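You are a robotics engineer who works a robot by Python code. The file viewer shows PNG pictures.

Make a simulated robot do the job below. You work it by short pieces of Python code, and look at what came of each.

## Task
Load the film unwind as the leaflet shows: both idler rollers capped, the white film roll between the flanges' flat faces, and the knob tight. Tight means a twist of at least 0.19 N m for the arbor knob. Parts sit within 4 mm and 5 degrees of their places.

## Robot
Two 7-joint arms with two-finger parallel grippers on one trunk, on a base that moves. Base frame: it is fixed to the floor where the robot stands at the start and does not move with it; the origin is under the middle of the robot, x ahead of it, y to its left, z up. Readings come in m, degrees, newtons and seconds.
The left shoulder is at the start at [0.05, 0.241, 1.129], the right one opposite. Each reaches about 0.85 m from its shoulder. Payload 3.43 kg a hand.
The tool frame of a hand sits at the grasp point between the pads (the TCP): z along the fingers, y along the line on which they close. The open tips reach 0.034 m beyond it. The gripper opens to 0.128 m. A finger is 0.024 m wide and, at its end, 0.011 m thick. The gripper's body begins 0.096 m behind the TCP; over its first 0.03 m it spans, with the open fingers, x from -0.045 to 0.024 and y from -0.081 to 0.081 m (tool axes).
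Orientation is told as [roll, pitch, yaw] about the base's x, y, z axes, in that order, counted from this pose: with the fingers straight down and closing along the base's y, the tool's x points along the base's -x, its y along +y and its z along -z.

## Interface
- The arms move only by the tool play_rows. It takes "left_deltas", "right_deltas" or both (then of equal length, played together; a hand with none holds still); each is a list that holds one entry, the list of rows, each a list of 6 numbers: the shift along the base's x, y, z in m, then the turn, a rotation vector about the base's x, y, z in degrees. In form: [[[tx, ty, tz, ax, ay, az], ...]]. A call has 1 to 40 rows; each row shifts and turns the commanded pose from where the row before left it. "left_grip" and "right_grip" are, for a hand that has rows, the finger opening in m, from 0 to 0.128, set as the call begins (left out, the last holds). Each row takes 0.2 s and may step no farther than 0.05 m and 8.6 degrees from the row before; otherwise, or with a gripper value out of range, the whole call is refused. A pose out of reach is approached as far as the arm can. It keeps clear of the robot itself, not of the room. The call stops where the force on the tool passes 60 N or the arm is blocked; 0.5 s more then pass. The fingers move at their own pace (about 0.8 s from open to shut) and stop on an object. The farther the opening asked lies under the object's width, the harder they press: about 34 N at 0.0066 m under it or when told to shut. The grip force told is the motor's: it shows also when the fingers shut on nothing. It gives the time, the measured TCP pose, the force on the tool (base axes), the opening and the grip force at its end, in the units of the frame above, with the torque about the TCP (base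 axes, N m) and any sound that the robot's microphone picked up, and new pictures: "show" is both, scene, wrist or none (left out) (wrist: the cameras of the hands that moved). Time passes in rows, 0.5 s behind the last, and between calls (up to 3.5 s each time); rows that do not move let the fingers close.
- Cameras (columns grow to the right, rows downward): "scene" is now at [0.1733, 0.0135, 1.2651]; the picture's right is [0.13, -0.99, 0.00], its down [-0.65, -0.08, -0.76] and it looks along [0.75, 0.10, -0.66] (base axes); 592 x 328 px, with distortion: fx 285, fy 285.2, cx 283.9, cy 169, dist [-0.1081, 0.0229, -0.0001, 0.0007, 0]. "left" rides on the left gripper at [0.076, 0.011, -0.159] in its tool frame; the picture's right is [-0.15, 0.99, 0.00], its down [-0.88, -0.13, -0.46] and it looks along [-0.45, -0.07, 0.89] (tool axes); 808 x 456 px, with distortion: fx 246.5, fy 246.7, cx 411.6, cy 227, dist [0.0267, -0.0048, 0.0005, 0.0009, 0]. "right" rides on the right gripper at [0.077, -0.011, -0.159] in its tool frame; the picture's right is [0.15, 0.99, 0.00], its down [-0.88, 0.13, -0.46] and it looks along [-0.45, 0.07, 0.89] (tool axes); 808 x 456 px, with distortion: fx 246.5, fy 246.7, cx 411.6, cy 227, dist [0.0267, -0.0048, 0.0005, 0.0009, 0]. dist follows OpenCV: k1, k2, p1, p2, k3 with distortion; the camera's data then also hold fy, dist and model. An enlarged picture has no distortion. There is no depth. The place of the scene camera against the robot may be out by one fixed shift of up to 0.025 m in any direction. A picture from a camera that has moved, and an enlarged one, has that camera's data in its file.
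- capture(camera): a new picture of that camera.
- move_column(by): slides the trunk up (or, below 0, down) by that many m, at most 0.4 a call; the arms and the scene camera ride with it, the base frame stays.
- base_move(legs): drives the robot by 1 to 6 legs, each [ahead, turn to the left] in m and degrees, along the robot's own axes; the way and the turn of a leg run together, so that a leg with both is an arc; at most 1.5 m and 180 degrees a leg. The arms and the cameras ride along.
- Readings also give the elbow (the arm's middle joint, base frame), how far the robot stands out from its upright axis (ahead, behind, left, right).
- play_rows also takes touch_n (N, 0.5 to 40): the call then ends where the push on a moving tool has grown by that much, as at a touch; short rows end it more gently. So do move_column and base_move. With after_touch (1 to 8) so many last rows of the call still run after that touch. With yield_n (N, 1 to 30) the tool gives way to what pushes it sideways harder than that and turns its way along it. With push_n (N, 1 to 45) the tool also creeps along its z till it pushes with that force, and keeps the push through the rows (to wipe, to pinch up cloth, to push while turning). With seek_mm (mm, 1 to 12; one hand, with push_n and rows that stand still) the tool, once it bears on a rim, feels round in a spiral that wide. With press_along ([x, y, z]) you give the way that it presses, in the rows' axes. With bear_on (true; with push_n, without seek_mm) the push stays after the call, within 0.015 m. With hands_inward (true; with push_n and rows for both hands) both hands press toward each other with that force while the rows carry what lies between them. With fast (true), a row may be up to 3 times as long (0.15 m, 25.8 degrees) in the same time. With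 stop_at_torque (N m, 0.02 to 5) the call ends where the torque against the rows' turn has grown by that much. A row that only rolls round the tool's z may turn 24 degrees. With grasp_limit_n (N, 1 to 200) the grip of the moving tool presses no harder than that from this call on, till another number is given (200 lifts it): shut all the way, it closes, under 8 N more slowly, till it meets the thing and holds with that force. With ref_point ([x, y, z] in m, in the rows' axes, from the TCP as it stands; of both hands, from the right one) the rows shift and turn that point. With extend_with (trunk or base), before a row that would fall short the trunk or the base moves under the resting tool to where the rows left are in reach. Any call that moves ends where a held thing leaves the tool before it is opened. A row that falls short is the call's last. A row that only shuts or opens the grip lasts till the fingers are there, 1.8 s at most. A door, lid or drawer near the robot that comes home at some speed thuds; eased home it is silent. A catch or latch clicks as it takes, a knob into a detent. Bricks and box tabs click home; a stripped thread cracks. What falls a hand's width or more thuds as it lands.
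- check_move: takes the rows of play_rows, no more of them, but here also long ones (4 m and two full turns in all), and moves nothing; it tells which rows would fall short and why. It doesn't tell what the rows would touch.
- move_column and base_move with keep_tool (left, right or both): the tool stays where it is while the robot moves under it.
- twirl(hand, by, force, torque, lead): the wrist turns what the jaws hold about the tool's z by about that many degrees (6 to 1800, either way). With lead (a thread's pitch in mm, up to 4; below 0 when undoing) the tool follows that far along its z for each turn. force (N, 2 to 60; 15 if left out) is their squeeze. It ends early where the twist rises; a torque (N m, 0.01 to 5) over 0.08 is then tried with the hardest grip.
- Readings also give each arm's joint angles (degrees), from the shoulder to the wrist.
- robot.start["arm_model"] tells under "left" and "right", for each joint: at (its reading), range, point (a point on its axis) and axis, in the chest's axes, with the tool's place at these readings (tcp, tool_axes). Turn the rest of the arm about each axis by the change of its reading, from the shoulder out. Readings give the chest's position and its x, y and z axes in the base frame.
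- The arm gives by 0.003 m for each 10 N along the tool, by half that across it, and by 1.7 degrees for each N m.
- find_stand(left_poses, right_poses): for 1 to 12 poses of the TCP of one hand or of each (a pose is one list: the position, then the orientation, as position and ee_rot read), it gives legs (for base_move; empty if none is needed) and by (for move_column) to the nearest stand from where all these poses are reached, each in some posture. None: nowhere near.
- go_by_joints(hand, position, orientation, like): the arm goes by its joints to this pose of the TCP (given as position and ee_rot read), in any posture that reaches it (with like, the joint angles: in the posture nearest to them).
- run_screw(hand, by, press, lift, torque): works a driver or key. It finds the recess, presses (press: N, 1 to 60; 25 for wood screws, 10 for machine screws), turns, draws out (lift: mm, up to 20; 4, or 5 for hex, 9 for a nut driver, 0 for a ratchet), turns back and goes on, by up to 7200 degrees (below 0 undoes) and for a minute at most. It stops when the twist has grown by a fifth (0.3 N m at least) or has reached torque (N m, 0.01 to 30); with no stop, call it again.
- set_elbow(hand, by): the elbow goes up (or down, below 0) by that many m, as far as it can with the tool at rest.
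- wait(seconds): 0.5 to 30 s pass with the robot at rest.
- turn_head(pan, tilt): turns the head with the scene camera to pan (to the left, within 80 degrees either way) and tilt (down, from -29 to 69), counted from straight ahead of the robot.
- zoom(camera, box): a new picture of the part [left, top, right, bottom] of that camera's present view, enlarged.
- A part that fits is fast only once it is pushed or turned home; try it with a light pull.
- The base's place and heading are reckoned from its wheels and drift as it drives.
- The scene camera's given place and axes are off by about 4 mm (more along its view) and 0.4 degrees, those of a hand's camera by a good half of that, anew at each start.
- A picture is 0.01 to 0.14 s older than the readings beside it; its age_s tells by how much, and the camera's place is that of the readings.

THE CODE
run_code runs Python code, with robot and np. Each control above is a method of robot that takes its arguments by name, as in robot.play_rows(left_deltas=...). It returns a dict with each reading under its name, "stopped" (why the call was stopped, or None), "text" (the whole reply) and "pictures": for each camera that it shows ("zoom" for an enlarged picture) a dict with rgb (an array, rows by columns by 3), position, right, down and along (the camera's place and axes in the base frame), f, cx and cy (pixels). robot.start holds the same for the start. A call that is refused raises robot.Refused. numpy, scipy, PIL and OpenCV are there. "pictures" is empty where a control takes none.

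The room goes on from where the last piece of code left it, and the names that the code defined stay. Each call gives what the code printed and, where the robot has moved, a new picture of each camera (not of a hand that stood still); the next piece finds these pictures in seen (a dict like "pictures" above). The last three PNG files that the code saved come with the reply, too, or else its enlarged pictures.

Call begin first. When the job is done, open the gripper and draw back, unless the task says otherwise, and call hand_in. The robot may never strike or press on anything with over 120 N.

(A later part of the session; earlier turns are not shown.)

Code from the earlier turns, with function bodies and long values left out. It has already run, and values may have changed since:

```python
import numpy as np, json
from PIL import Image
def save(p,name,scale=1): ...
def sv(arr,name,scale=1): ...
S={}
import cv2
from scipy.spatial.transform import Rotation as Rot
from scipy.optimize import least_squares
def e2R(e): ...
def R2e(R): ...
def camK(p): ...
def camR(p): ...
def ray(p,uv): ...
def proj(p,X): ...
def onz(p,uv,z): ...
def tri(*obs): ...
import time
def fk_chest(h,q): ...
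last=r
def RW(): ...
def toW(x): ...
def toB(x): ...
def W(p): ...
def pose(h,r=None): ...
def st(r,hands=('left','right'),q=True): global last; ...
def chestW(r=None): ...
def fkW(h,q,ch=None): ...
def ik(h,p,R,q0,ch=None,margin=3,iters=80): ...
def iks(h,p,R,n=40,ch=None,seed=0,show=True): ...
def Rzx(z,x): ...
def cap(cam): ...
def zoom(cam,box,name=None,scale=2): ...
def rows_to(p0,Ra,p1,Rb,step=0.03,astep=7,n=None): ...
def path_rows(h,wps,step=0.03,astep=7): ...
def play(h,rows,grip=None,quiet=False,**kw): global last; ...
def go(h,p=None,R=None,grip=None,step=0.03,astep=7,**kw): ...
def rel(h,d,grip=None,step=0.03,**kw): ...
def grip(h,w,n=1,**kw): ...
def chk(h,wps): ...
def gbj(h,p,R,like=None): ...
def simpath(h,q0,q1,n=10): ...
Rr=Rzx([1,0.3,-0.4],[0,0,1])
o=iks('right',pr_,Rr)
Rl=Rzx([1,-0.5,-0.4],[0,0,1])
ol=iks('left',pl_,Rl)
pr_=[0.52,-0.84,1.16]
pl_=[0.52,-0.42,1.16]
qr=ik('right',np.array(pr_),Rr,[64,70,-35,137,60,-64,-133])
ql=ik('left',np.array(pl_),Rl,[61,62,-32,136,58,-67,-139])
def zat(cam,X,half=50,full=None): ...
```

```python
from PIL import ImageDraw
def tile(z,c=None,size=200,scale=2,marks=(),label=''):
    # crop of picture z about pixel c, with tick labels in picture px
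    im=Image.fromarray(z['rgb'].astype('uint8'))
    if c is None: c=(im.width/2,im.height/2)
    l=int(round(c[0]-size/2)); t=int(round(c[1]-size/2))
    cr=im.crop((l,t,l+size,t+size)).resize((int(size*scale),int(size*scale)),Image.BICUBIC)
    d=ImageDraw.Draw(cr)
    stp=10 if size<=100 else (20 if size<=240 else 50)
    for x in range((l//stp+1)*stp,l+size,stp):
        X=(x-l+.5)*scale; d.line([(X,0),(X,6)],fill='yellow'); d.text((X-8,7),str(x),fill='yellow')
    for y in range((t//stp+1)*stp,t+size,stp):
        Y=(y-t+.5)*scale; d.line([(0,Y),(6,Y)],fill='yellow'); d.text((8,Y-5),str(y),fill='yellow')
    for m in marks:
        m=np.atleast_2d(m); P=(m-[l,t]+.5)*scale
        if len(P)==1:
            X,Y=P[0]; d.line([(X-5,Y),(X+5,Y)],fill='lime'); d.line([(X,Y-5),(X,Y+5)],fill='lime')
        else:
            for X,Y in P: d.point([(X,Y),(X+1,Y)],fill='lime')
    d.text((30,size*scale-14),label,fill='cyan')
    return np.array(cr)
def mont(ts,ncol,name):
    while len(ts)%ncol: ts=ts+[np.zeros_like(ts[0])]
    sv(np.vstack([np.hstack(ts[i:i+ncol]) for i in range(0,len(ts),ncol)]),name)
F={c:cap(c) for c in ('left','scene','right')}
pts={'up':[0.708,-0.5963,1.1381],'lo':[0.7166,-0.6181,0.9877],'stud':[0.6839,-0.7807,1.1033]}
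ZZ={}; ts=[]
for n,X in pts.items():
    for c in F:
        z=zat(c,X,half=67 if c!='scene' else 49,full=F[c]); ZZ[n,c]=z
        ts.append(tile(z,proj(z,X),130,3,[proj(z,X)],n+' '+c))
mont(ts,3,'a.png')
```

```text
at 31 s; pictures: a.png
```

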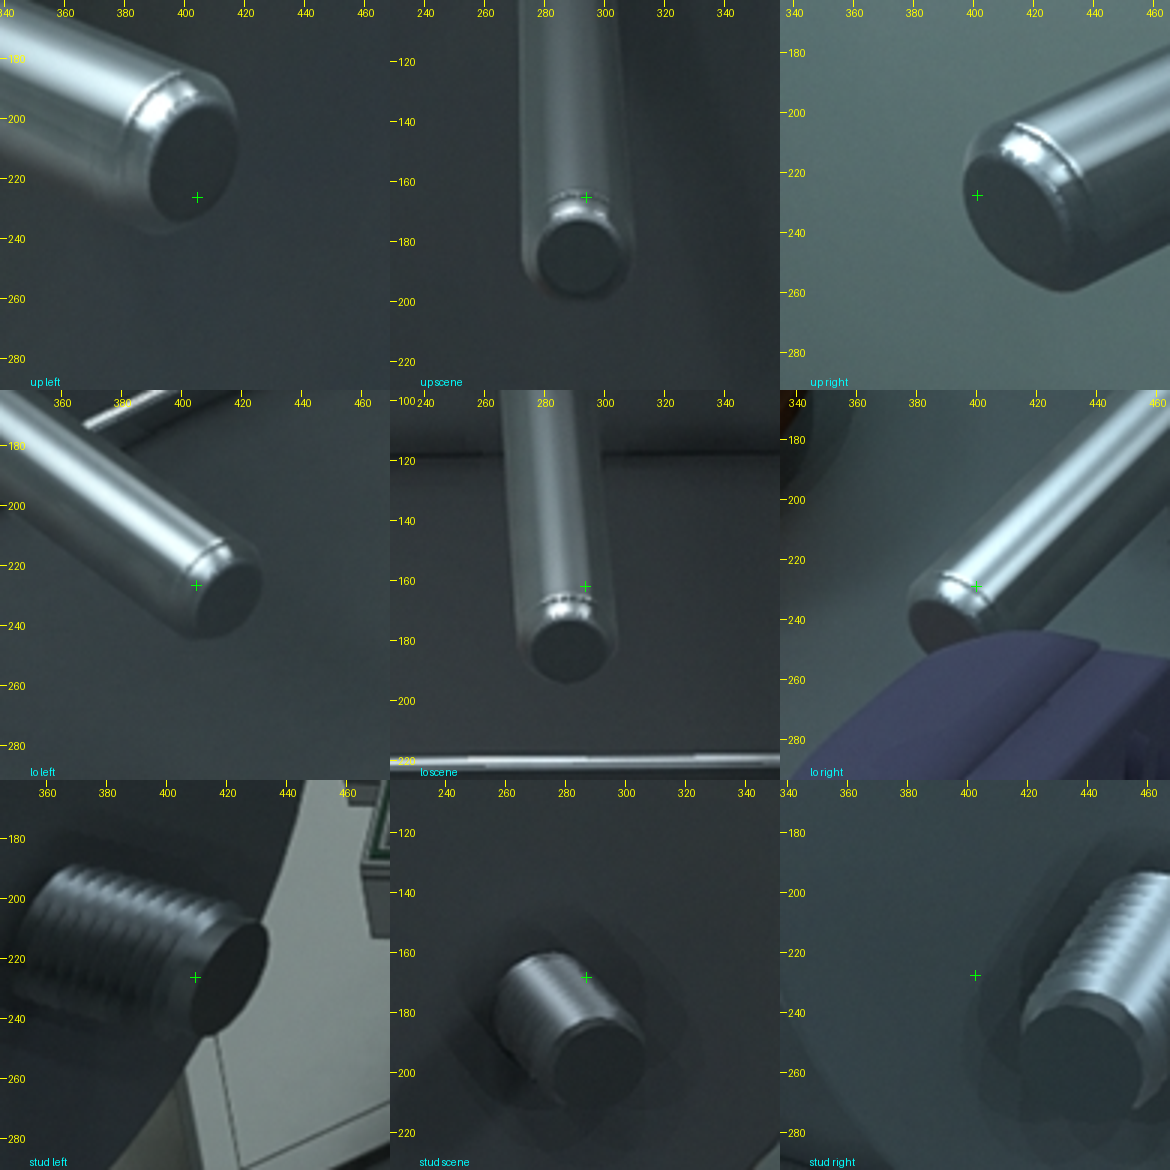

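```python
obs={'up':[(402.7,214.3),(291,185.3),(414,234.7)],'lo':[(416,229),(287.7,183.7),(389.7,244.3)],'stud':[(421,226.7),(291,198.7),(438,256.7)]}
OB=[]  # (name, cam, picture, uv)
for n,o in obs.items():
    ob=[(ZZ[n,c],uv) for c,uv in zip(F,o)]
    OB+=[(n,c,ZZ[n,c],uv) for c,uv in zip(F,o)]
    print(n,'hands',tri(ob[0],ob[2]),'all',tri(*ob))
MM={}
def show(items,ncol,name='a.png',px=390):
    # items: (picture, centre px or 3D point, size, marks(list of 3D pts / arrays), label)
    ts=[];meta=[]
    for z,c,size,marks,label in items:
        if c is None: c=(z['rgb'].shape[1]/2,z['rgb'].shape[0]/2)
        elif len(c)==3: c=proj(z,np.array(c,float))
        ts.append(tile(z,c,size,px/size,[proj(z,np.array(m,float)) for m in marks],label)[:px,:px])
        if ts[-1].shape[0]<px: ts[-1]=np.pad(ts[-1],((0,px-ts[-1].shape[0]),(0,px-ts[-1].shape[1]),(0,0)))
        meta.append((z,int(round(c[0]-size/2)),int(round(c[1]-size/2)),px/size))
    mont(ts,ncol,name); MM[name[0]]=(meta,ncol,px)
def M(x,y,k='a'):
    meta,ncol,px=MM[k]; z,l,t,s=meta[int(y//px)*ncol+int(x//px)]
    return z,(l+(x%px)/s-.5,t+(y%px)/s-.5)
def circ(c,r,ax=(1,0,0),n=72):
    ax=np.array(ax,float); ax/=np.linalg.norm(ax); a=np.cross(ax,[0,0,1] if abs(ax[2])<.9 else [1,0,0]); a/=np.linalg.norm(a); b=np.cross(ax,a)
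    t=np.linspace(0,2*np.pi,n,endpoint=False); return np.array(c)+r*(np.outer(np.cos(t),a)+np.outer(np.sin(t),b))
its=[]
for n,X,sz in [('upb',[0.945,-0.597,1.134],130),('lob',[0.945,-0.617,0.984],130),('arb',[0.705,-0.783,1.10],320)]:
    for c in F:
        z=zat(c,X,half=67 if c!='scene' else 49,full=F[c]); ZZ[n,c]=z
        its.append((z,X,sz,[X],n+' '+c))
show(its,3)
```

```text
up hands (array([ 0.7103, -0.5981,  1.138 ]), [0.0017, 0.0017]) all (array([ 0.7104, -0.5969,  1.1357]), [0.0041, 0.0046, 0.0006])
lo hands (array([ 0.7108, -0.6189,  0.9879]), [0.0016, 0.0016]) all (array([ 0.7109, -0.6177,  0.9857]), [0.0036, 0.0035, 0.0003])
stud hands (array([ 0.6858, -0.7895,  1.0991]), [0.0012, 0.0012]) all (array([ 0.6866, -0.7877,  1.0964]), [0.0041, 0.0051, 0.0015])
at 31 s; pictures: a.png
```

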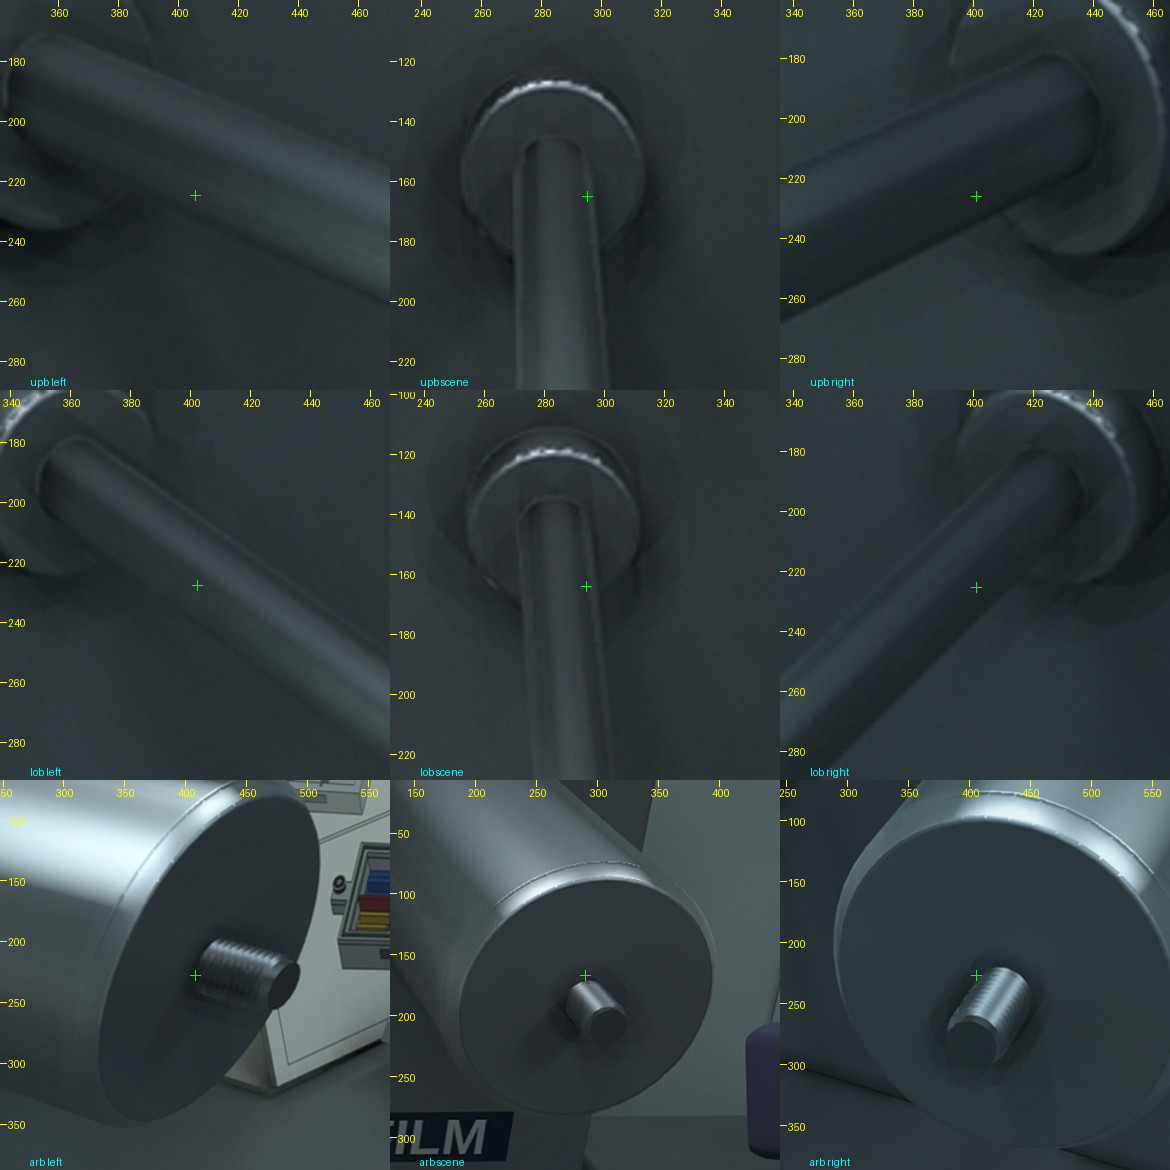

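```python
def roll(R,a): return R@Rot.from_euler('z',a,degrees=True).as_matrix()
CAL=[]
def grabcal(h):
    robot.wait(seconds=0.5)
    rr=robot.capture(camera=h); p=W(rr['pictures'][h]); CAL.append((h,p)); return p
for c in F: CAL.append((c,F[c]))
CAL+= [('left',S['fL']),('right',S['fR'])]
Rd=Rzx([0.6,0.3,-0.75],[1,0,0.3])
seq=[([0.52,-0.84,1.16],roll(Rr,50)),([0.52,-0.84,1.16],roll(Rr,-50)),([0.56,-0.78,1.12],roll(Rd,-55)),([0.56,-0.78,1.12],Rd),([0.56,-0.78,1.12],roll(Rd,55)),([0.55,-0.76,1.10],Rzx([0.8,0.6,0.1],[0,0,1])),([0.57,-0.92,1.10],Rzx([1,0.1,0.1],[0,0,1])),(pr_,Rr)]
for p,R in seq:
    r=go('right',p,R,quiet=True); print(pose('right')[0],r['right_joint angles'],r['stopped'])
    if r['stopped']: break
    grabcal('right')
mont([cv2.resize(p['rgb'],(404,228),interpolation=cv2.INTER_AREA) for h,p in CAL[5:]],3,'a.png')
```

```text
[ 0.5219 -0.8404  1.1605] [-6.4, 116.4, 22.7, 132.4, 57.6, -33.2, -60.3] None
[ 0.5191 -0.8385  1.1609] [2.9, 138.5, 4.6, 132.8, 29.6, -16.4, -119.9] None
[ 0.5398 -0.8073  1.1375] [-19.2, 127.9, 35.1, 120.2, 89.9, -35.9, -173.2] None
[ 0.561  -0.7799  1.1211] [-29.8, 136.4, 42.9, 106.6, 111.9, -42.4, -128.1] None
[ 0.5608 -0.78    1.1213] [-29.4, 136.6, 42.3, 106.4, 113.1, -42.2, -74.3] None
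[ 0.5507 -0.7598  1.0976] [-57.9, 113.9, 41.1, 125.6, -57.3, -33.1, -30.5] None
[ 0.5667 -0.9209  1.1011] [-40.3, 103.1, 24.5, 129.1, -29.6, -47.5, -57.7] None
[ 0.5217 -0.8412  1.1597] [0.9, 131.0, 8.3, 132.1, 43.0, -19.6, -87.8] None
at 52 s; pictures: scene, a.png
```

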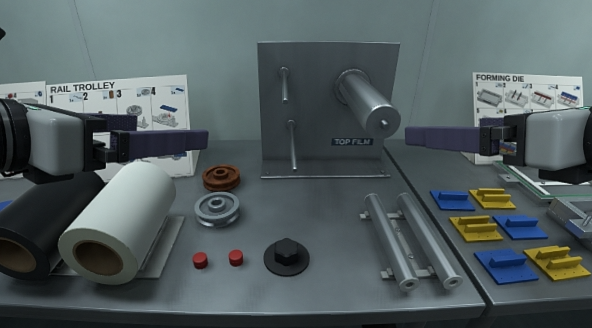

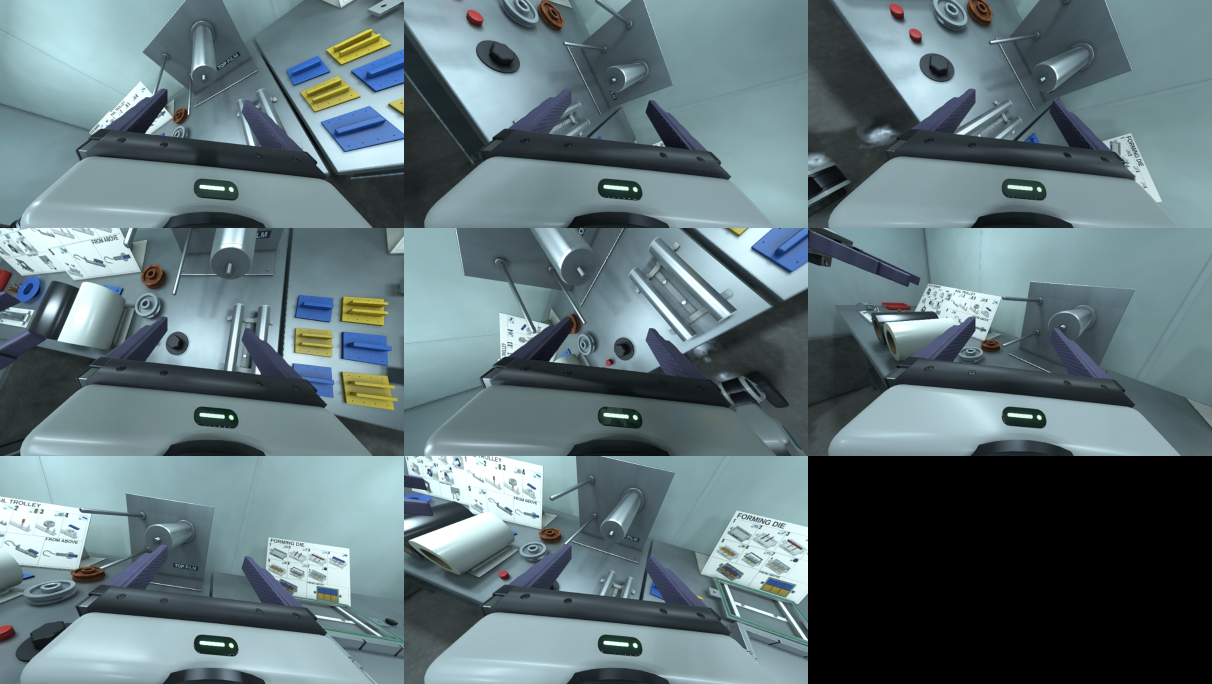

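```python
Rd=Rzx([0.6,-0.3,-0.75],[1,0,0.3])
seq=[([0.52,-0.42,1.16],roll(Rl,50)),([0.52,-0.42,1.16],roll(Rl,-50)),([0.56,-0.48,1.14],roll(Rd,-45)),([0.56,-0.48,1.14],Rd),([0.56,-0.48,1.14],roll(Rd,45)),([0.55,-0.50,1.14],Rzx([0.8,-0.6,0.0],[0,0,1])),([0.57,-0.40,1.14],Rzx([1,-0.1,0.0],[0,0,1])),(pl_,Rl)]
n0=len(CAL)
for p,R in seq:
    r=go('left',p,R,quiet=True); print(pose('left')[0],r['left_joint angles'],r['stopped'])
    if r['stopped']: break
    grabcal('left')
mont([cv2.resize(p['rgb'],(404,228),interpolation=cv2.INTER_AREA) for h,p in CAL[n0:]],3,'a.png')
st(r)
```

```text
[ 0.5206 -0.4195  1.1604] [131.0, 69.4, -110.0, 131.6, 59.5, -41.5, -172.3] None
[ 0.5189 -0.4199  1.1603] [117.4, 70.5, -95.4, 131.7, 59.8, -45.3, -75.5] None
[ 0.5626 -0.4795  1.1405] [122.2, 42.2, -96.6, 102.6, 92.1, -65.4, -69.9] None
[ 0.5587 -0.4794  1.1398] [122.1, 42.8, -96.1, 103.9, 91.4, -65.6, -114.2] None
[ 0.5602 -0.4817  1.1402] [121.4, 42.1, -95.3, 102.8, 91.8, -66.4, -159.2] None
[ 0.5495 -0.4993  1.1384] [81.3, 61.0, -78.3, 128.3, 8.4, -30.3, -100.6] None
[ 0.5706 -0.3978  1.1425] [81.7, 59.9, -78.0, 133.4, 2.9, -67.5, -97.0] None
[ 0.5189 -0.4223  1.1582] [98.3, 69.7, -74.4, 131.8, 60.0, -51.3, -130.0] None
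stopped=None t=71.4
 l p=[ 0.5189 -0.4223  1.1582] z=[ 0.842 -0.42  -0.337] x=[ 0.302 -0.149  0.941] F=[ 0.3  1.  -0.3] T=[-0.01 -0.02 -0.01] w=0.1281 gf=0.0
    q=[98.3, 69.7, -74.4, 131.8, 60.0, -51.3, -130.0] elb=[ 0.183 -0.071  1.153]
 r p=[ 0.5217 -0.841   1.1593] z=[ 0.893  0.275 -0.357] x=[0.342 0.101 0.934] F=[-0.  -1.   0.3] T=[0.   0.   0.04] w=0.128 gf=0.1
    q=[0.8, 130.5, 8.8, 132.1, 43.8, -20.0, -88.8] elb=[ 0.077 -1.071  1.334]
 chest=[ 0.0085 -0.5957  1.1281] hd=24.8
 extra: ["left joints allow a turn about the tool's z of: [40.0, -360.0]"]
at 72 s; pictures: scene, a.png
```

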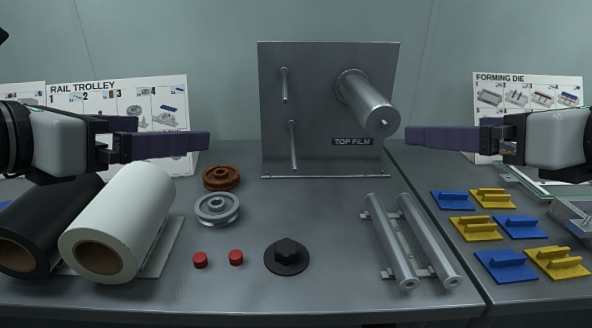

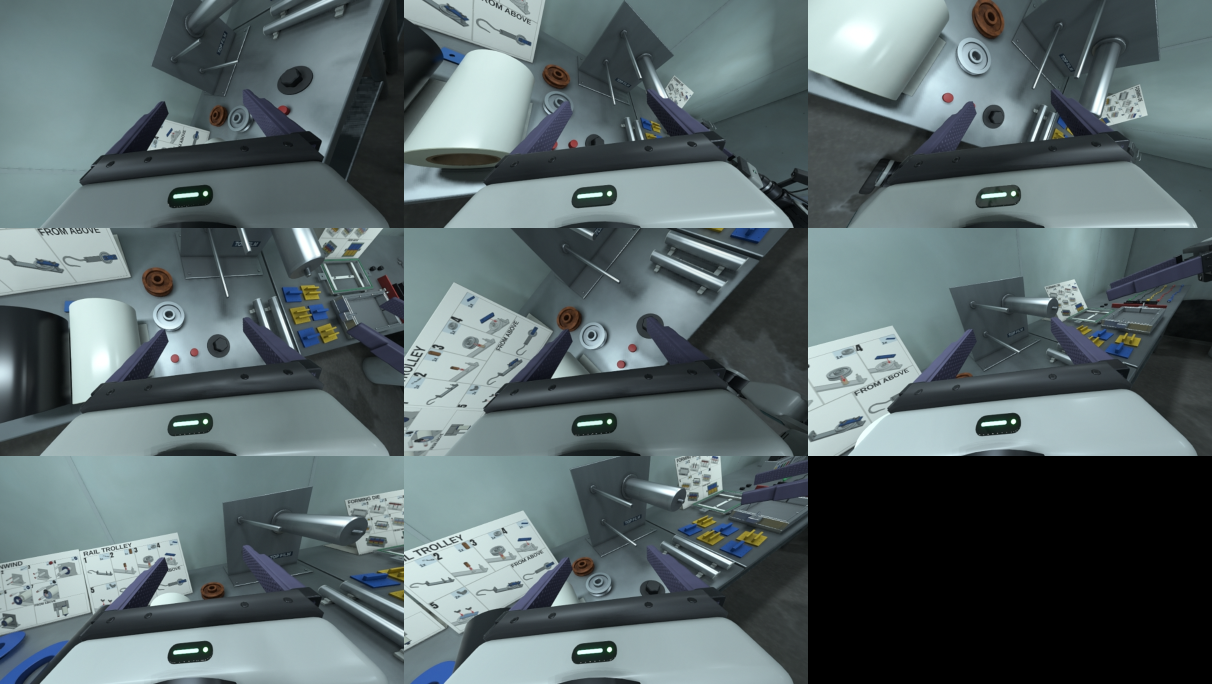

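```python
def hmask(h):
    m=np.full((456,808),255,np.uint8)
    if h=='left': poly=[(0,456),(80,440),(150,350),(200,295),(320,195),(342,200),(340,235),(305,295),(520,265),(480,205),(482,172),(505,175),(600,255),(650,262),(660,320),(790,440),(808,456)]
    else: poly=[(0,456),(35,440),(150,310),(150,280),(205,248),(320,170),(342,175),(340,210),(298,262),(510,287),(478,225),(483,195),(505,195),(620,295),(665,340),(750,456)]
    cv2.fillPoly(m,[np.array(poly,np.int32)],0); return m
sift=cv2.SIFT_create(contrastThreshold=0.02,enable_precise_upscale=True) if 'enable_precise_upscale' in cv2.SIFT_create.__doc__ else cv2.SIFT_create(contrastThreshold=0.02)
print(cv2.__version__, 'enable_precise_upscale' in cv2.SIFT_create.__doc__)
def normpts(p,uv):
    d=p.get('dist',np.zeros(5))
    return cv2.undistortPointsIter(np.array(uv,float).reshape(-1,1,2),camK(p),np.array(d,float),None,None,(3,50,1e-9)).reshape(-1,2)
FE=[]
for h,p in CAL:
    g=cv2.cvtColor(p['rgb'].astype('uint8'),cv2.COLOR_RGB2GRAY)
    kp,de=sift.detectAndCompute(g,None if h=='scene' else hmask(h))
    uv=np.array([k.pt for k in kp]); sz=np.array([k.size for k in kp]); ok=sz<10
    uv=uv[ok]; de=de[ok]; de=np.sqrt(de/de.sum(1,keepdims=True))
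    n=normpts(p,uv); v=np.c_[n,np.ones(len(n))]@camR(p).T; v/=np.linalg.norm(v,axis=1,keepdims=True)
    FE.append((uv,de,n,v))
print([len(f[0]) for f in FE])
PM=[]
for i in range(len(CAL)):
    for j in range(i+1,len(CAL)):
        oi,oj=CAL[i][1]['position'],CAL[j][1]['position']; b=oj-oi
        if np.linalg.norm(b)<0.03: continue
        vi,vj=FE[i][3],FE[j][3]
        ni=np.cross(b,vi); ni/=np.linalg.norm(ni,axis=1,keepdims=True)
        ep=np.abs(ni@vj.T)
        D=np.sqrt(np.maximum(0,2-2*FE[i][1]@FE[j][1].T)); D[ep>0.035]=9
        a=D.argmin(1); s=np.sort(D,1); bb=D.argmin(0)
        for k in np.where((s[:,0]<0.42)&(s[:,0]<0.72*s[:,1])&(bb[a]==np.arange(len(a))))[0]:
            X,res=tri((CAL[i][1],FE[i][0][k]),(CAL[j][1],FE[j][0][a[k]]))
            if 0.45<X[0]<1.2 and 0.84<X[2]<1.25 and -1.5<X[1]<0.5 and max(res)<0.008: PM.append((i,k,j,a[k]))
print(len(PM))
par={}
def fnd(x):
    par.setdefault(x,x)
    while par[x]!=x: par[x]=par[par[x]]; x=par[x]
    return x
for i,k,j,l in PM: par[fnd((i,k))]=fnd((j,l))
tr={}
for x in list(par): tr.setdefault(fnd(x),[]).append(x)
TR=[t for t in tr.values() if len(set(i for i,k in t))==len(t)]
print(len(TR),np.bincount([len(t) for t in TR]), np.bincount([i for t in TR for i,k in t]))
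```

```text
4.12.0 True
[1070, 542, 1116, 605, 517, 485, 231, 308, 799, 419, 458, 733, 1086, 264, 485, 292, 711, 685, 748, 940, 1029]
5510
1331 [  0   0 595 300 184  95  68  38  25  13   6   4   2   0   1] [429 173 400 131  64 120  73 126 191  91 114 307 353 105 176 121 178 313 236 310 423]
at 72 s; pictures: none, as the robot has not moved
```

```python
from scipy.sparse import lil_matrix
cams=['left','right','scene']
TR2=[t for t in TR if len(t)>=3]
X0=np.array([tri(*[(CAL[i][1],FE[i][0][k]) for i,k in t])[0] for t in TR2])
oi=np.array([i for t in TR2 for i,k in t]); ot=np.array([n for n,t in enumerate(TR2) for _ in t]); on=np.array([FE[i][2][k] for t in TR2 for i,k in t])
CR=np.array([camR(p) for h,p in CAL]); CP=np.array([p['position'] for h,p in CAL]); CI=np.array([cams.index(h) for h,p in CAL]); N=len(CAL)
def resid(x,w):
    he=x[:18].reshape(3,6); pn=x[18:18+6*N].reshape(N,6); X=x[18+6*N:].reshape(-1,3)
    d=he[CI]+pn
    R=CR@Rot.from_rotvec(d[:,3:]).as_matrix(); P=CP+np.einsum('nij,nj->ni',CR,d[:,:3])
    c=np.einsum('nji,nj->ni',R[oi],X[ot]-P[oi])
    e=(c[:,:2]/c[:,2:]-on)*246/0.4*w[:,None]
    pr1=he/np.array([[.003]*3+[.005]*3]*2+[[.02]*3+[.008]*3]); pr2=pn/np.array([.0004]*3+[.001]*3)
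    return np.r_[e.ravel(),pr1.ravel(),pr2.ravel()]
x=np.r_[np.zeros(18+6*N),X0.ravel()]; w=np.ones(len(oi))
Sp=lil_matrix((2*len(oi)+18+6*N,len(x)),dtype=int)
for m in range(len(oi)):
    for cols in (range(6*CI[oi[m]],6*CI[oi[m]]+6),range(18+6*oi[m],24+6*oi[m]),range(18+6*N+3*ot[m],21+6*N+3*ot[m])):
        Sp[2*m,list(cols)]=1; Sp[2*m+1,list(cols)]=1
for m in range(18+6*N): Sp[2*len(oi)+m,m]=1
from scipy.optimize._numdiff import approx_derivative, group_columns
import scipy.sparse as sps, scipy.sparse.linalg as spl
grp=group_columns(Sp)
t0=time.time()
for it in range(14):
    J=approx_derivative(resid,x,method='2-point',abs_step=1e-7,sparsity=(Sp,grp),args=(w,)).tocsc(); e=resid(x,w)
    x=x-spl.spsolve((J.T@J+1e-3*sps.eye(len(x))).tocsc(),J.T@e)
    e1=np.linalg.norm(resid(x,np.ones(len(oi)))[:2*len(oi)].reshape(-1,2),axis=1)
    w=1/np.sqrt(1+(e1/1.5)**2)
print(time.time()-t0,'median px',np.median(e1)*.4)
HE=x[:18].reshape(3,6).copy(); print(HE[:,:3]*1000,np.degrees(HE[:,3:]))
pn=x[18:18+6*N].reshape(N,6); print(np.c_[pn[:,:3]*1000,np.degrees(pn[:,3:])].round(2))
H=(J.T@J+1e-3*sps.eye(len(x))).tocsc(); cv=spl.splu(H).solve(np.eye(len(x))[:,:18]); sd=np.sqrt(np.diag(cv[:18])).reshape(3,6); print('sd',sd[:,:3]*1000,np.degrees(sd[:,3:]))
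print('scene shift in W',CR[1]@HE[2,:3])
```

```text
7.188984155654907 median px 0.2342739626193014
[[  3.0901  -0.4768  -0.0385]
 [ -1.499    1.8289  -1.41  ]
 [  4.9143  -3.8298 -11.0029]] [[-0.1945  0.0605  0.1169]
 [ 0.0512  0.0899  0.3172]
 [-0.0799 -0.1091  0.2035]]
[[ 0.08  0.19  0.21 -0.02  0.03  0.04]
 [ 0.   -0.   -0.   -0.   -0.    0.  ]
 [-0.51 -0.07 -0.79  0.07 -0.09  0.03]
 [ 0.04  0.01  0.04 -0.   -0.02 -0.07]
 [ 0.13  0.11 -0.26  0.   -0.   -0.07]
 [ 0.08  0.06  0.33 -0.1   0.03 -0.06]
 [-0.14 -0.03  0.29 -0.03  0.01  0.03]
 [ 0.13 -0.08 -0.3   0.03  0.08  0.03]
 [ 0.42  0.16 -0.31  0.03  0.01  0.08]
 [-0.28 -0.25 -0.07  0.01 -0.04 -0.02]
 [ 0.11  0.23  0.03 -0.02  0.   -0.  ]
 [ 0.11 -0.25  0.86 -0.    0.04  0.03]
 [-0.08  0.16  0.19 -0.01 -0.02 -0.04]
 [ 0.15 -0.25 -0.49  0.03  0.06 -0.03]
 [-0.48  0.36  0.21 -0.05 -0.03 -0.1 ]
 [ 0.02 -0.07  0.17  0.01 -0.06  0.03]
 [-0.28  0.4  -0.09 -0.04 -0.05  0.03]
 [ 0.32 -0.25 -0.03  0.02  0.01  0.03]
 [ 0.12 -0.22 -0.71 -0.04  0.02  0.05]
 [-0.18 -0.25  1.2  -0.    0.02  0.06]
 [ 0.28  0.05 -0.5   0.1   0.03 -0.04]]
sd [[0.2807 0.2558 0.4771]
 [0.3205 0.2918 0.486 ]
 [0.9205 1.1085 0.7831]] [[0.0289 0.0256 0.0373]
 [0.0312 0.0271 0.0371]
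 [0.0927 0.0723 0.0668]]
scene shift in W [-0.0076 -0.0049  0.0088]
at 72 s; pictures: none, as the robot has not moved
```

```python
def corr(p,c):
    if p.get('C'): return p
    p=W(p); q=dict(p); R=camR(p); d=HE[cams.index(c)]
    q['position']=p['position']+R@d[:3]; R=R@Rot.from_rotvec(d[3:]).as_matrix()
    q['right'],q['down'],q['along']=R.T; q['C']=True; q['cam']=c; return q
def cap(cam): return corr(robot.capture(camera=cam)['pictures'][cam],cam)
def zoom(cam,box,name=None,scale=2):
    z=corr(robot.zoom(camera=cam,box=[int(round(b)) for b in box])['pictures']['zoom'],cam)
    if name: save(z,name,scale)
    return z
G={}
for n in obs:
    ob=[(corr(p,c),uv) for nn,c,p,uv in OB if nn==n]; print(n,tri(*ob)); G[n]=tri(*ob)[0]
def MC(x,y,c): 
    z,uv=M(x,y); return corr(z,c),uv
G['upb'],e=tri(MC(52,78,'left'),MC(552,170,'scene'),MC(1054,106,'right')); print(G['upb'],e)
G['lob'],e=tri(MC(73,478,'left'),MC(553,527,'scene'),MC(1043,487,'right')); print(G['lob'],e)
G['arb'],e=tri(MC(210,957,'left'),MC(586,996,'scene'),MC(1006,983,'right')); print(G['arb'],e)
for a,b in [('up','upb'),('lo','lob')]:
    d=G[b]-G[a]; print(np.linalg.norm(d),np.degrees(np.arctan2(d[1],d[0])),np.degrees(np.arctan2(d[2],d[0])))
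F={c:cap(c) for c in ('left','scene','right')}
its=[]
for n,X,sz,mk in [('upb',G['upb'],110,[G['upb'],circ(G['upb'],.012),circ(G['upb'],.005)]),('lob',G['lob'],110,[G['lob'],circ(G['lob'],.012),circ(G['lob'],.005)]),('arb',G['arb'],320,[G['arb'],circ(G['arb'],.030),circ(G['stud'],.004)])]:
    for c in F:
        z=zat(c,X,half=67 if c!='scene' else 49,full=F[c]); its.append((z,X,sz,mk,n+' '+c))
show(its,3)
```

```text
up (array([ 0.7071, -0.5999,  1.1382]), [0.0007, 0.0003, 0.0004])
lo (array([ 0.7073, -0.62  ,  0.9885]), [0.0008, 0.0008, 0.0001])
stud (array([ 0.6822, -0.7902,  1.0987]), [0.0006, 0.0006, 0.0002])
[ 0.9692 -0.5962  1.1395] [0.0011, 0.0003, 0.0009]
[ 0.9702 -0.6162  0.9885] [0.0005, 0.0002, 0.0007]
[ 0.7024 -0.7899  1.1003] [0.0006, 0.0009, 0.0004]
0.2621515340912209 0.792825556283148 0.27180751260079306
0.2629253298667533 0.8437132983485973 -0.0013555434821520044
at 72 s; pictures: a.png
```

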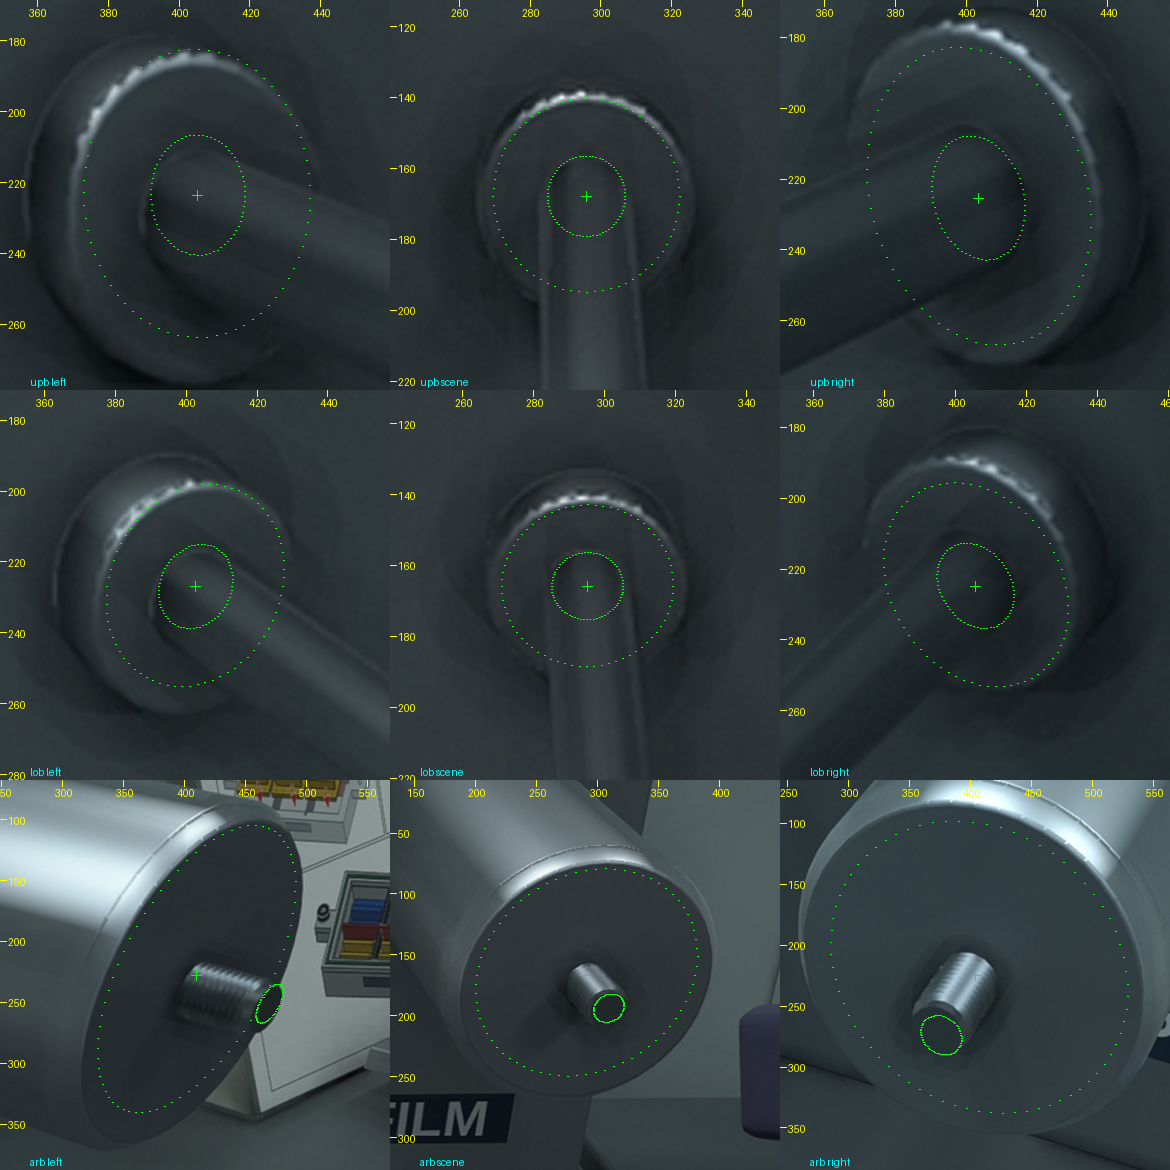

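```python
AX=np.array([np.cos(np.radians(.8)),np.sin(np.radians(.8)),0])
r=go('right',[0.50,-0.84,1.02],Rzx([1,0,-1],[0,0,1]))
F={c:cap(c) for c in ('left','scene','right')}
n1=onz(F['scene'],(409,284),0.89); n2=onz(F['scene'],(452,284),0.89); f1=onz(F['scene'],(371,197),0.89); f2=onz(F['scene'],(404,197),0.89); print(n1,n2,f1,f2)
its=[]
for n,X,sz in [('near',(n1+n2)/2,328),('far',(f1+f2)/2,328)]:
    for c in F:
        z=zat(c,X,half=80 if c!='scene' else 80,full=F[c]); its.append((z,X,sz if c=='scene' else 400,[],n+' '+c))
show(its,3)
```

```text
stopped=None t=73.4
 r p=[ 0.5003 -0.8387  1.019 ] z=[ 0.707 -0.005 -0.707] x=[0.707 0.004 0.707] F=[-1.   0.5  1.2] T=[ 0.   -0.02  0.02] w=0.128 gf=0.1
    q=[-25.5, 134.6, 28.4, 133.1, 64.1, -47.3, -89.7] elb=[ 0.172 -1.049  1.323]
 chest=[ 0.0081 -0.5956  1.1274] hd=24.8
 extra: ["right joints allow a turn about the tool's z of: [270.0, -90.0]"]
[ 0.4895 -0.8094  0.89  ] [ 0.4859 -0.8849  0.89  ] [ 0.7424 -0.8074  0.89  ] [ 0.7413 -0.8895  0.89  ]
at 73 s; pictures: scene, right, a.png
```

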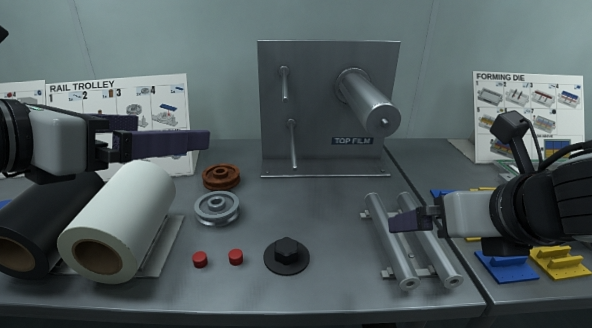

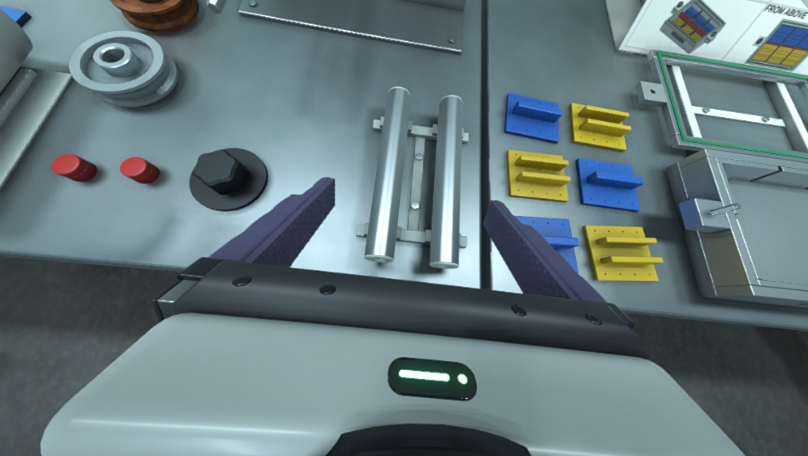

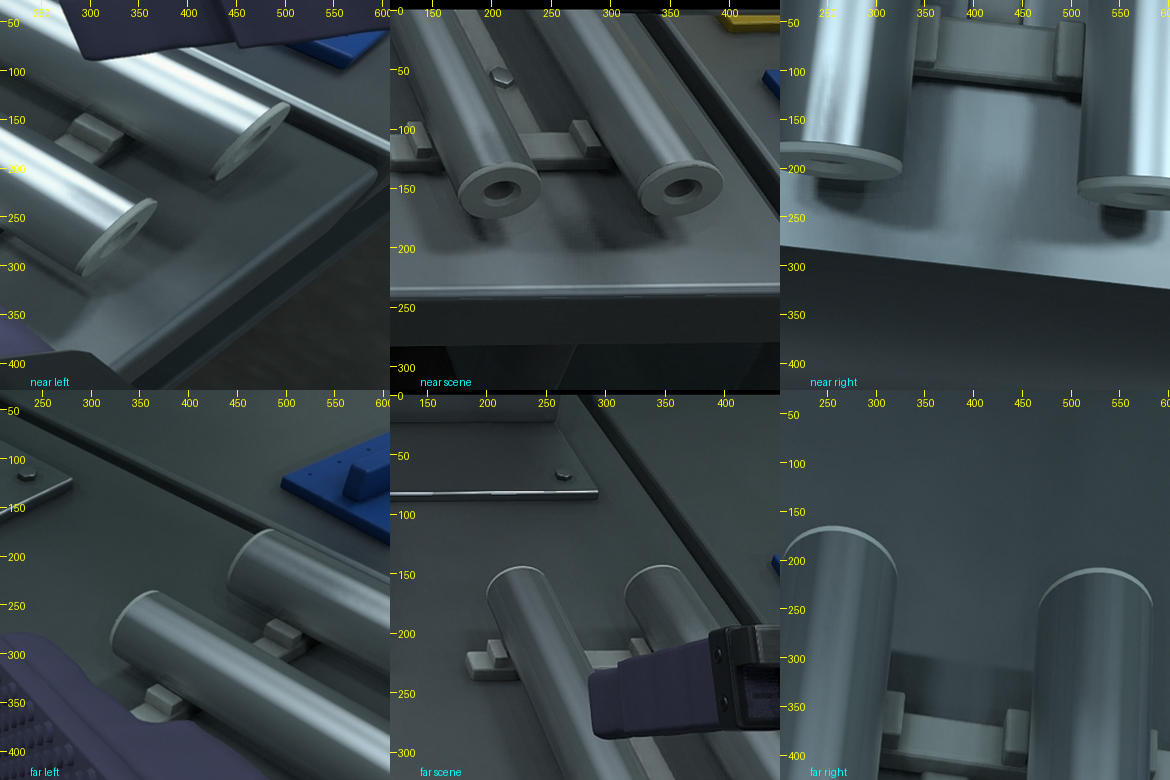

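```python
def cdist(p,uv,c,r,ax):
    P=proj(p,circ(c,r,ax,180)); Q=np.roll(P,-1,0); d=Q-P; t=np.clip(((uv-P)*d).sum(1)/(d*d).sum(1),0,1)
    D=uv-(P+t[:,None]*d); i=np.argmin((D*D).sum(1)); s=np.sign(d[i,0]*D[i,1]-d[i,1]*D[i,0])
    return s*np.linalg.norm(D[i])/p['f']*np.linalg.norm(c-p['position'])
def fitc(pts,c0,r0,ax=None,fix_r=False,free_ax=False,centers=()):
    ax=AX if ax is None else np.array(ax,float)
    def unp(x):
        a=ax
        if free_ax: a=Rot.from_rotvec(x[4:7]).apply(ax)
        return x[:3],(r0 if fix_r else x[3]),a
    def f(x):
        c,r,a=unp(x); e=[cdist(p,np.array(uv),c,r,a) for p,uv in pts]
        for p,uv in centers: e+=list((proj(p,c)-uv)/p['f']*np.linalg.norm(c-p['position']))
        return np.r_[np.array(e)*1000,(x[:3]-c0)*1,(x[3]-r0)*1,x[4:7]*.1]
    s=least_squares(f,np.r_[c0,r0,0,0,0],x_scale=[.001]*4+[.01]*3,loss='soft_l1',f_scale=.5)
    c,r,a=unp(s.x); print('c',c,'r %.4f'%r,'ax',a.round(4),'rms mm %.2f'%np.sqrt(np.mean(s.fun[:-7]**2))); return c,r,a
a1,e=tri(M(119,238),M(501,190),M(836,166)); print(a1,e)
a2,e=tri(M(254,142),M(682,189),M(1140,198)); print(a2,e)
fitc([M(156,203),M(82,276),M(460,200),M(541,182),M(490,218),M(902,170),M(860,181)],a1,.016,centers=[M(119,238),M(501,190)])
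b1=fitc([M(152,591),M(111,637),M(125,605),M(522,566),M(487,593),M(544,577),M(835,526),M(896,570),M(785,553)],f1,.016)
b2=fitc([M(268,530),M(228,578),M(240,547),M(662,565),M(625,595),M(680,573),M(1100,568),M(1152,604),M(1039,610)],f2,.016)
for a,b in [(a1,b1[0]),(a2,b2[0])]:
    d=b-a; print(np.linalg.norm(d),np.degrees(np.arctan2(d[1],d[0])),np.degrees(np.arctan2(d[2],d[0])))
print('bolt',tri(M(27,474),M(563,474)))
print('chock',tri(M(283,630),M(1017,730)), tri(M(163,693),M(497,646)))
```

```text
[ 0.4916 -0.8124  0.8874] [0.0006, 0.0007, 0.0002]
[ 0.4913 -0.8891  0.89  ] [0.0005, 0.0016, 0.0012]
c [ 0.4915 -0.8125  0.8866] r 0.0176 ax [0.9999 0.014  0.    ] rms mm 0.58
c [ 0.7392 -0.8072  0.8886] r 0.0172 ax [0.9999 0.014  0.    ] rms mm 0.74
c [ 0.7402 -0.8868  0.8886] r 0.0171 ax [0.9999 0.014  0.    ] rms mm 0.83
0.24762991673243007 1.1921194954826646 0.2844010013808495
0.2489366418578443 0.5173202576909927 -0.3105333747771476
bolt (array([ 0.9025, -0.8865,  0.8696]), [0.0007, 0.0007])
chock (array([ 0.7011, -0.8667,  0.8772]), [0.0004, 0.0004]) (array([ 0.7022, -0.7891,  0.877 ]), [0.0006, 0.0006])
at 73 s; pictures: none, as the robot has not moved
```

```python
def tiltR(t,ax=None):
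    ax=AX if ax is None else ax
    t=np.radians(t); return Rzx(ax*np.cos(t)+np.array([0,0,-np.sin(t)]),[0,0,1])
Rg=tiltR(25)
g1=np.array([0.4915,-0.8122,0.8885])+AX*0.062+[0,0,0.005]
pre=g1+[-0.01,0,0.06]
lo0=G['lo']-AX*(0.186+0.015)+[0,0,0.005]; lo1=G['lob']-AX*0.186+[0,0,0.005]
up0=G['up']-AX*(0.186+0.015)+[0,0,0.005]; up1=G['upb']-AX*0.186+[0,0,0.005]
chk('right',[(pre,Rg),(g1,Rg),(g1+[0,0,.05],Rg),(lo0+[0,-0.05,0],Rg),(lo0,Rg),(lo1,Rg)])
chk('right',[(pre,Rg),(g1,Rg),(g1+[0,0,.05],Rg),(lo0+[0,-0.07,0],Rg),(up0+[0,-0.07,0],Rg),(up0,Rg),(up1,Rg)])
r=go('right',pre,Rg,grip=0.058)
```

```text
right hand would fall short: row 6, 7, 8, 9, 10 (row 6: joint 1, 2 at its end (1 is at the shoulder); short by 0.063 m and 0.0 degrees; another posture of the arm reaches the last pose; with extend_with the robot looks for a place from which the rows are in reach)
right hand would fall short: row 6, 7, 8, 9, 10, 11, 12 (row 6: joint 1, 2 at its end (1 is at the shoulder); short by 0.035 m and 0.0 degrees; another posture of the arm reaches the last pose; with extend_with the robot looks for a place from which the rows are in reach)
stopped=None t=74.5
 r p=[ 0.5445 -0.8088  0.9534] z=[ 0.908  0.013 -0.418] x=[ 0.418 -0.001  0.909] F=[-0.3 -0.7 -0.8] T=[-0.02 -0.05  0.  ] w=0.0573 gf=0.0
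    q=[-57.0, 137.9, 33.9, 132.5, 10.6, -66.1, -55.5] elb=[ 0.268 -1.035  1.242]
 chest=[ 0.008  -0.5957  1.1274] hd=24.8
 extra: ["right joints allow a turn about the tool's z of: [240.0, -120.0]"]
at 74 s; pictures: scene, right
```

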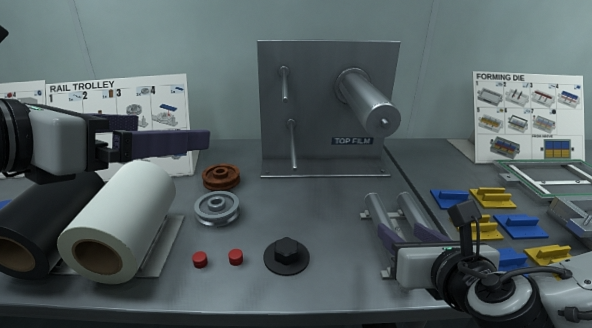

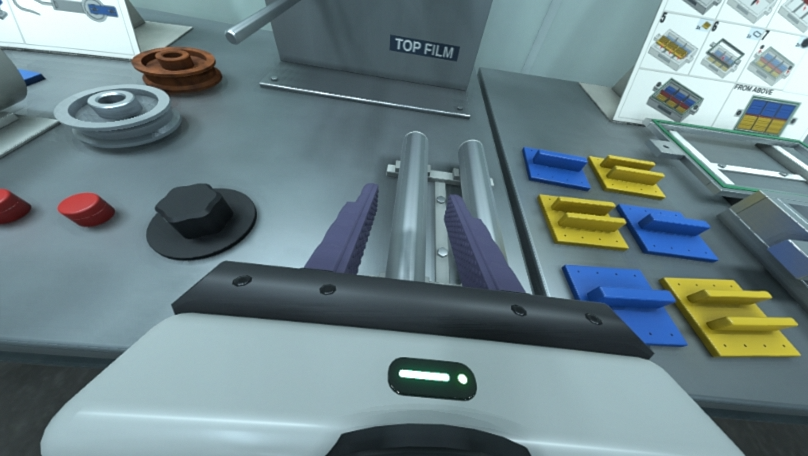

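```python
ph=[0.52,-0.84,1.06]
r=go('right',ph,Rg,quiet=True); print(r['right_joint angles'])
o=iks('right',ph,Rg,n=60)
qq=ik('right',np.array(ph),Rg,[60,60,-60,135,30,-70,-110]); print(qq)
simpath('right',last['right_joint angles'],qq)
```

```text
[-28.6, 127.0, 29.7, 139.3, 33.0, -55.8, -74.3]
   [-20. 141.  17. 139.  26. -48. -56.] margin 5.0 elbow [ 0.16 -1.03  1.35]
   [  59.   63.  -48.  139.   32.  -82. -116.] margin 5.0 elbow [ 0.2  -1.11  1.06]
   [  40.   47.  -24.  139.   26.  -92. -133.] margin 5.0 elbow [ 0.21 -1.06  0.97]
   [ 121.   67. -115.  139.   34.  -68.  -93.] margin 5.0 elbow [ 0.18 -1.12  1.19]
   [  32.   27.  -10.  139.   17. -100. -153.] margin 5.0 elbow [ 0.22 -0.97  0.9 ]
   [ -20.  143.   16.  139. -155.   48.  126.] margin 4.0 elbow [ 0.16 -1.02  1.36]
   [  33.   31.  -12.  139. -161.   98.   31.] margin 3.0 elbow [ 0.22 -0.99  0.91]
   [  30.   -9.    6.  139.   -4. -104.  169.] margin 3.0 elbow [ 0.23 -0.79  0.87]
   [ -63.  112.   69.  139. -146.   69.   85.] margin 3.0 elbow [ 0.18 -1.12  1.18]
   [-63. 112.  69. 139.  34. -69. -95.] margin 3.0 elbow [ 0.18 -1.12  1.18]
[  66.4941   65.5182  -56.2103  139.4257   32.5517  -79.8138 -112.0952]
  t0.0 tcp [ 0.52 -0.84  1.06] wrist [ 0.31 -0.84  1.16] elbow [ 0.17 -1.08  1.29]
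  t0.1 tcp [ 0.52 -0.9   1.08] wrist [ 0.3  -0.88  1.17] elbow [ 0.13 -1.1   1.28]
  t0.2 tcp [ 0.51 -0.95  1.09] wrist [ 0.3  -0.9   1.17] elbow [ 0.1  -1.12  1.26]
  t0.3 tcp [ 0.5  -0.98  1.09] wrist [ 0.29 -0.92  1.17] elbow [ 0.08 -1.13  1.23]
  t0.4 tcp [ 0.49 -1.    1.08] wrist [ 0.29 -0.93  1.17] elbow [ 0.07 -1.14  1.19]
  t0.5 tcp [ 0.49 -1.    1.07] wrist [ 0.29 -0.94  1.16] elbow [ 0.07 -1.15  1.16]
  t0.6 tcp [ 0.49 -0.99  1.06] wrist [ 0.29 -0.93  1.15] elbow [ 0.08 -1.15  1.13]
  t0.7 tcp [ 0.5  -0.97  1.05] wrist [ 0.29 -0.92  1.15] elbow [ 0.1  -1.14  1.1 ]
  t0.8 tcp [ 0.51 -0.93  1.05] wrist [ 0.3  -0.9   1.15] elbow [ 0.13 -1.14  1.09]
  t0.9 tcp [ 0.52 -0.89  1.05] wrist [ 0.3  -0.87  1.15] elbow [ 0.16 -1.13  1.08]
  t1.0 tcp [ 0.52 -0.84  1.06] wrist [ 0.31 -0.84  1.16] elbow [ 0.2  -1.11  1.08]
at 76 s; pictures: scene, right
```

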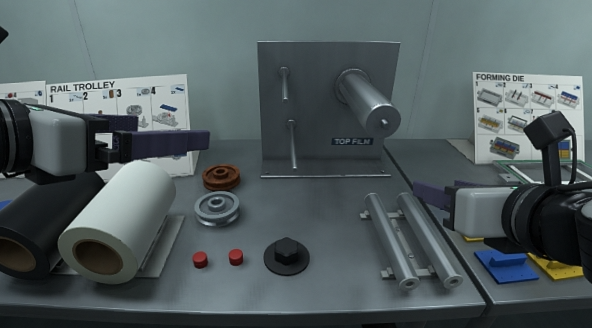

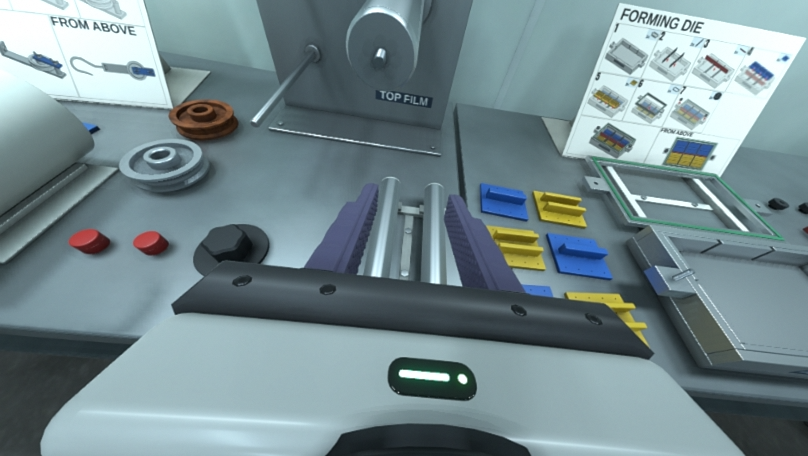

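```python
r=st(robot.set_elbow(hand='right',by=-0.25),('right',))
chk('right',[(pre,Rg),(g1,Rg),(g1+[0,0,.05],Rg),(lo0+[0,-0.05,0],Rg),(lo0,Rg),(lo1,Rg)])
chk('right',[(pre,Rg),(g1,Rg),(g1+[0,0,.05],Rg),(lo0+[0,-0.07,0],Rg),(up0+[0,-0.07,0],Rg),(up0,Rg),(up1,Rg)])
```

```text
stopped=None t=77.3
 r p=[ 0.5212 -0.8418  1.0615] z=[ 0.905  0.01  -0.426] x=[0.426 0.01  0.905] F=[-0.5  0.1  0.4] T=[-0.01  0.   -0.01] w=0.0573 gf=0.1
    q=[-64.2, 111.8, 70.4, 139.3, 35.1, -69.0, -95.9] elb=[ 0.184 -1.117  1.181]
 chest=[ 0.0082 -0.596   1.1281] hd=24.8
 extra: ['right hand out of reach, approached as far as the arm can: row 1']
right hand would fall short: row 6, 7, 8, 9, 10 (row 6: joint 1, 2 at its end (1 is at the shoulder); short by 0.06 m and 0.0 degrees; another posture of the arm reaches the last pose; with extend_with the robot looks for a place from which the rows are in reach)
right hand would fall short: row 6, 7, 8, 9, 10, 11, 12 (row 6: joint 1, 2 at its end (1 is at the shoulder); short by 0.035 m and 0.0 degrees; another posture of the arm reaches the last pose; with extend_with the robot looks for a place from which the rows are in reach)
at 77 s; pictures: scene
```

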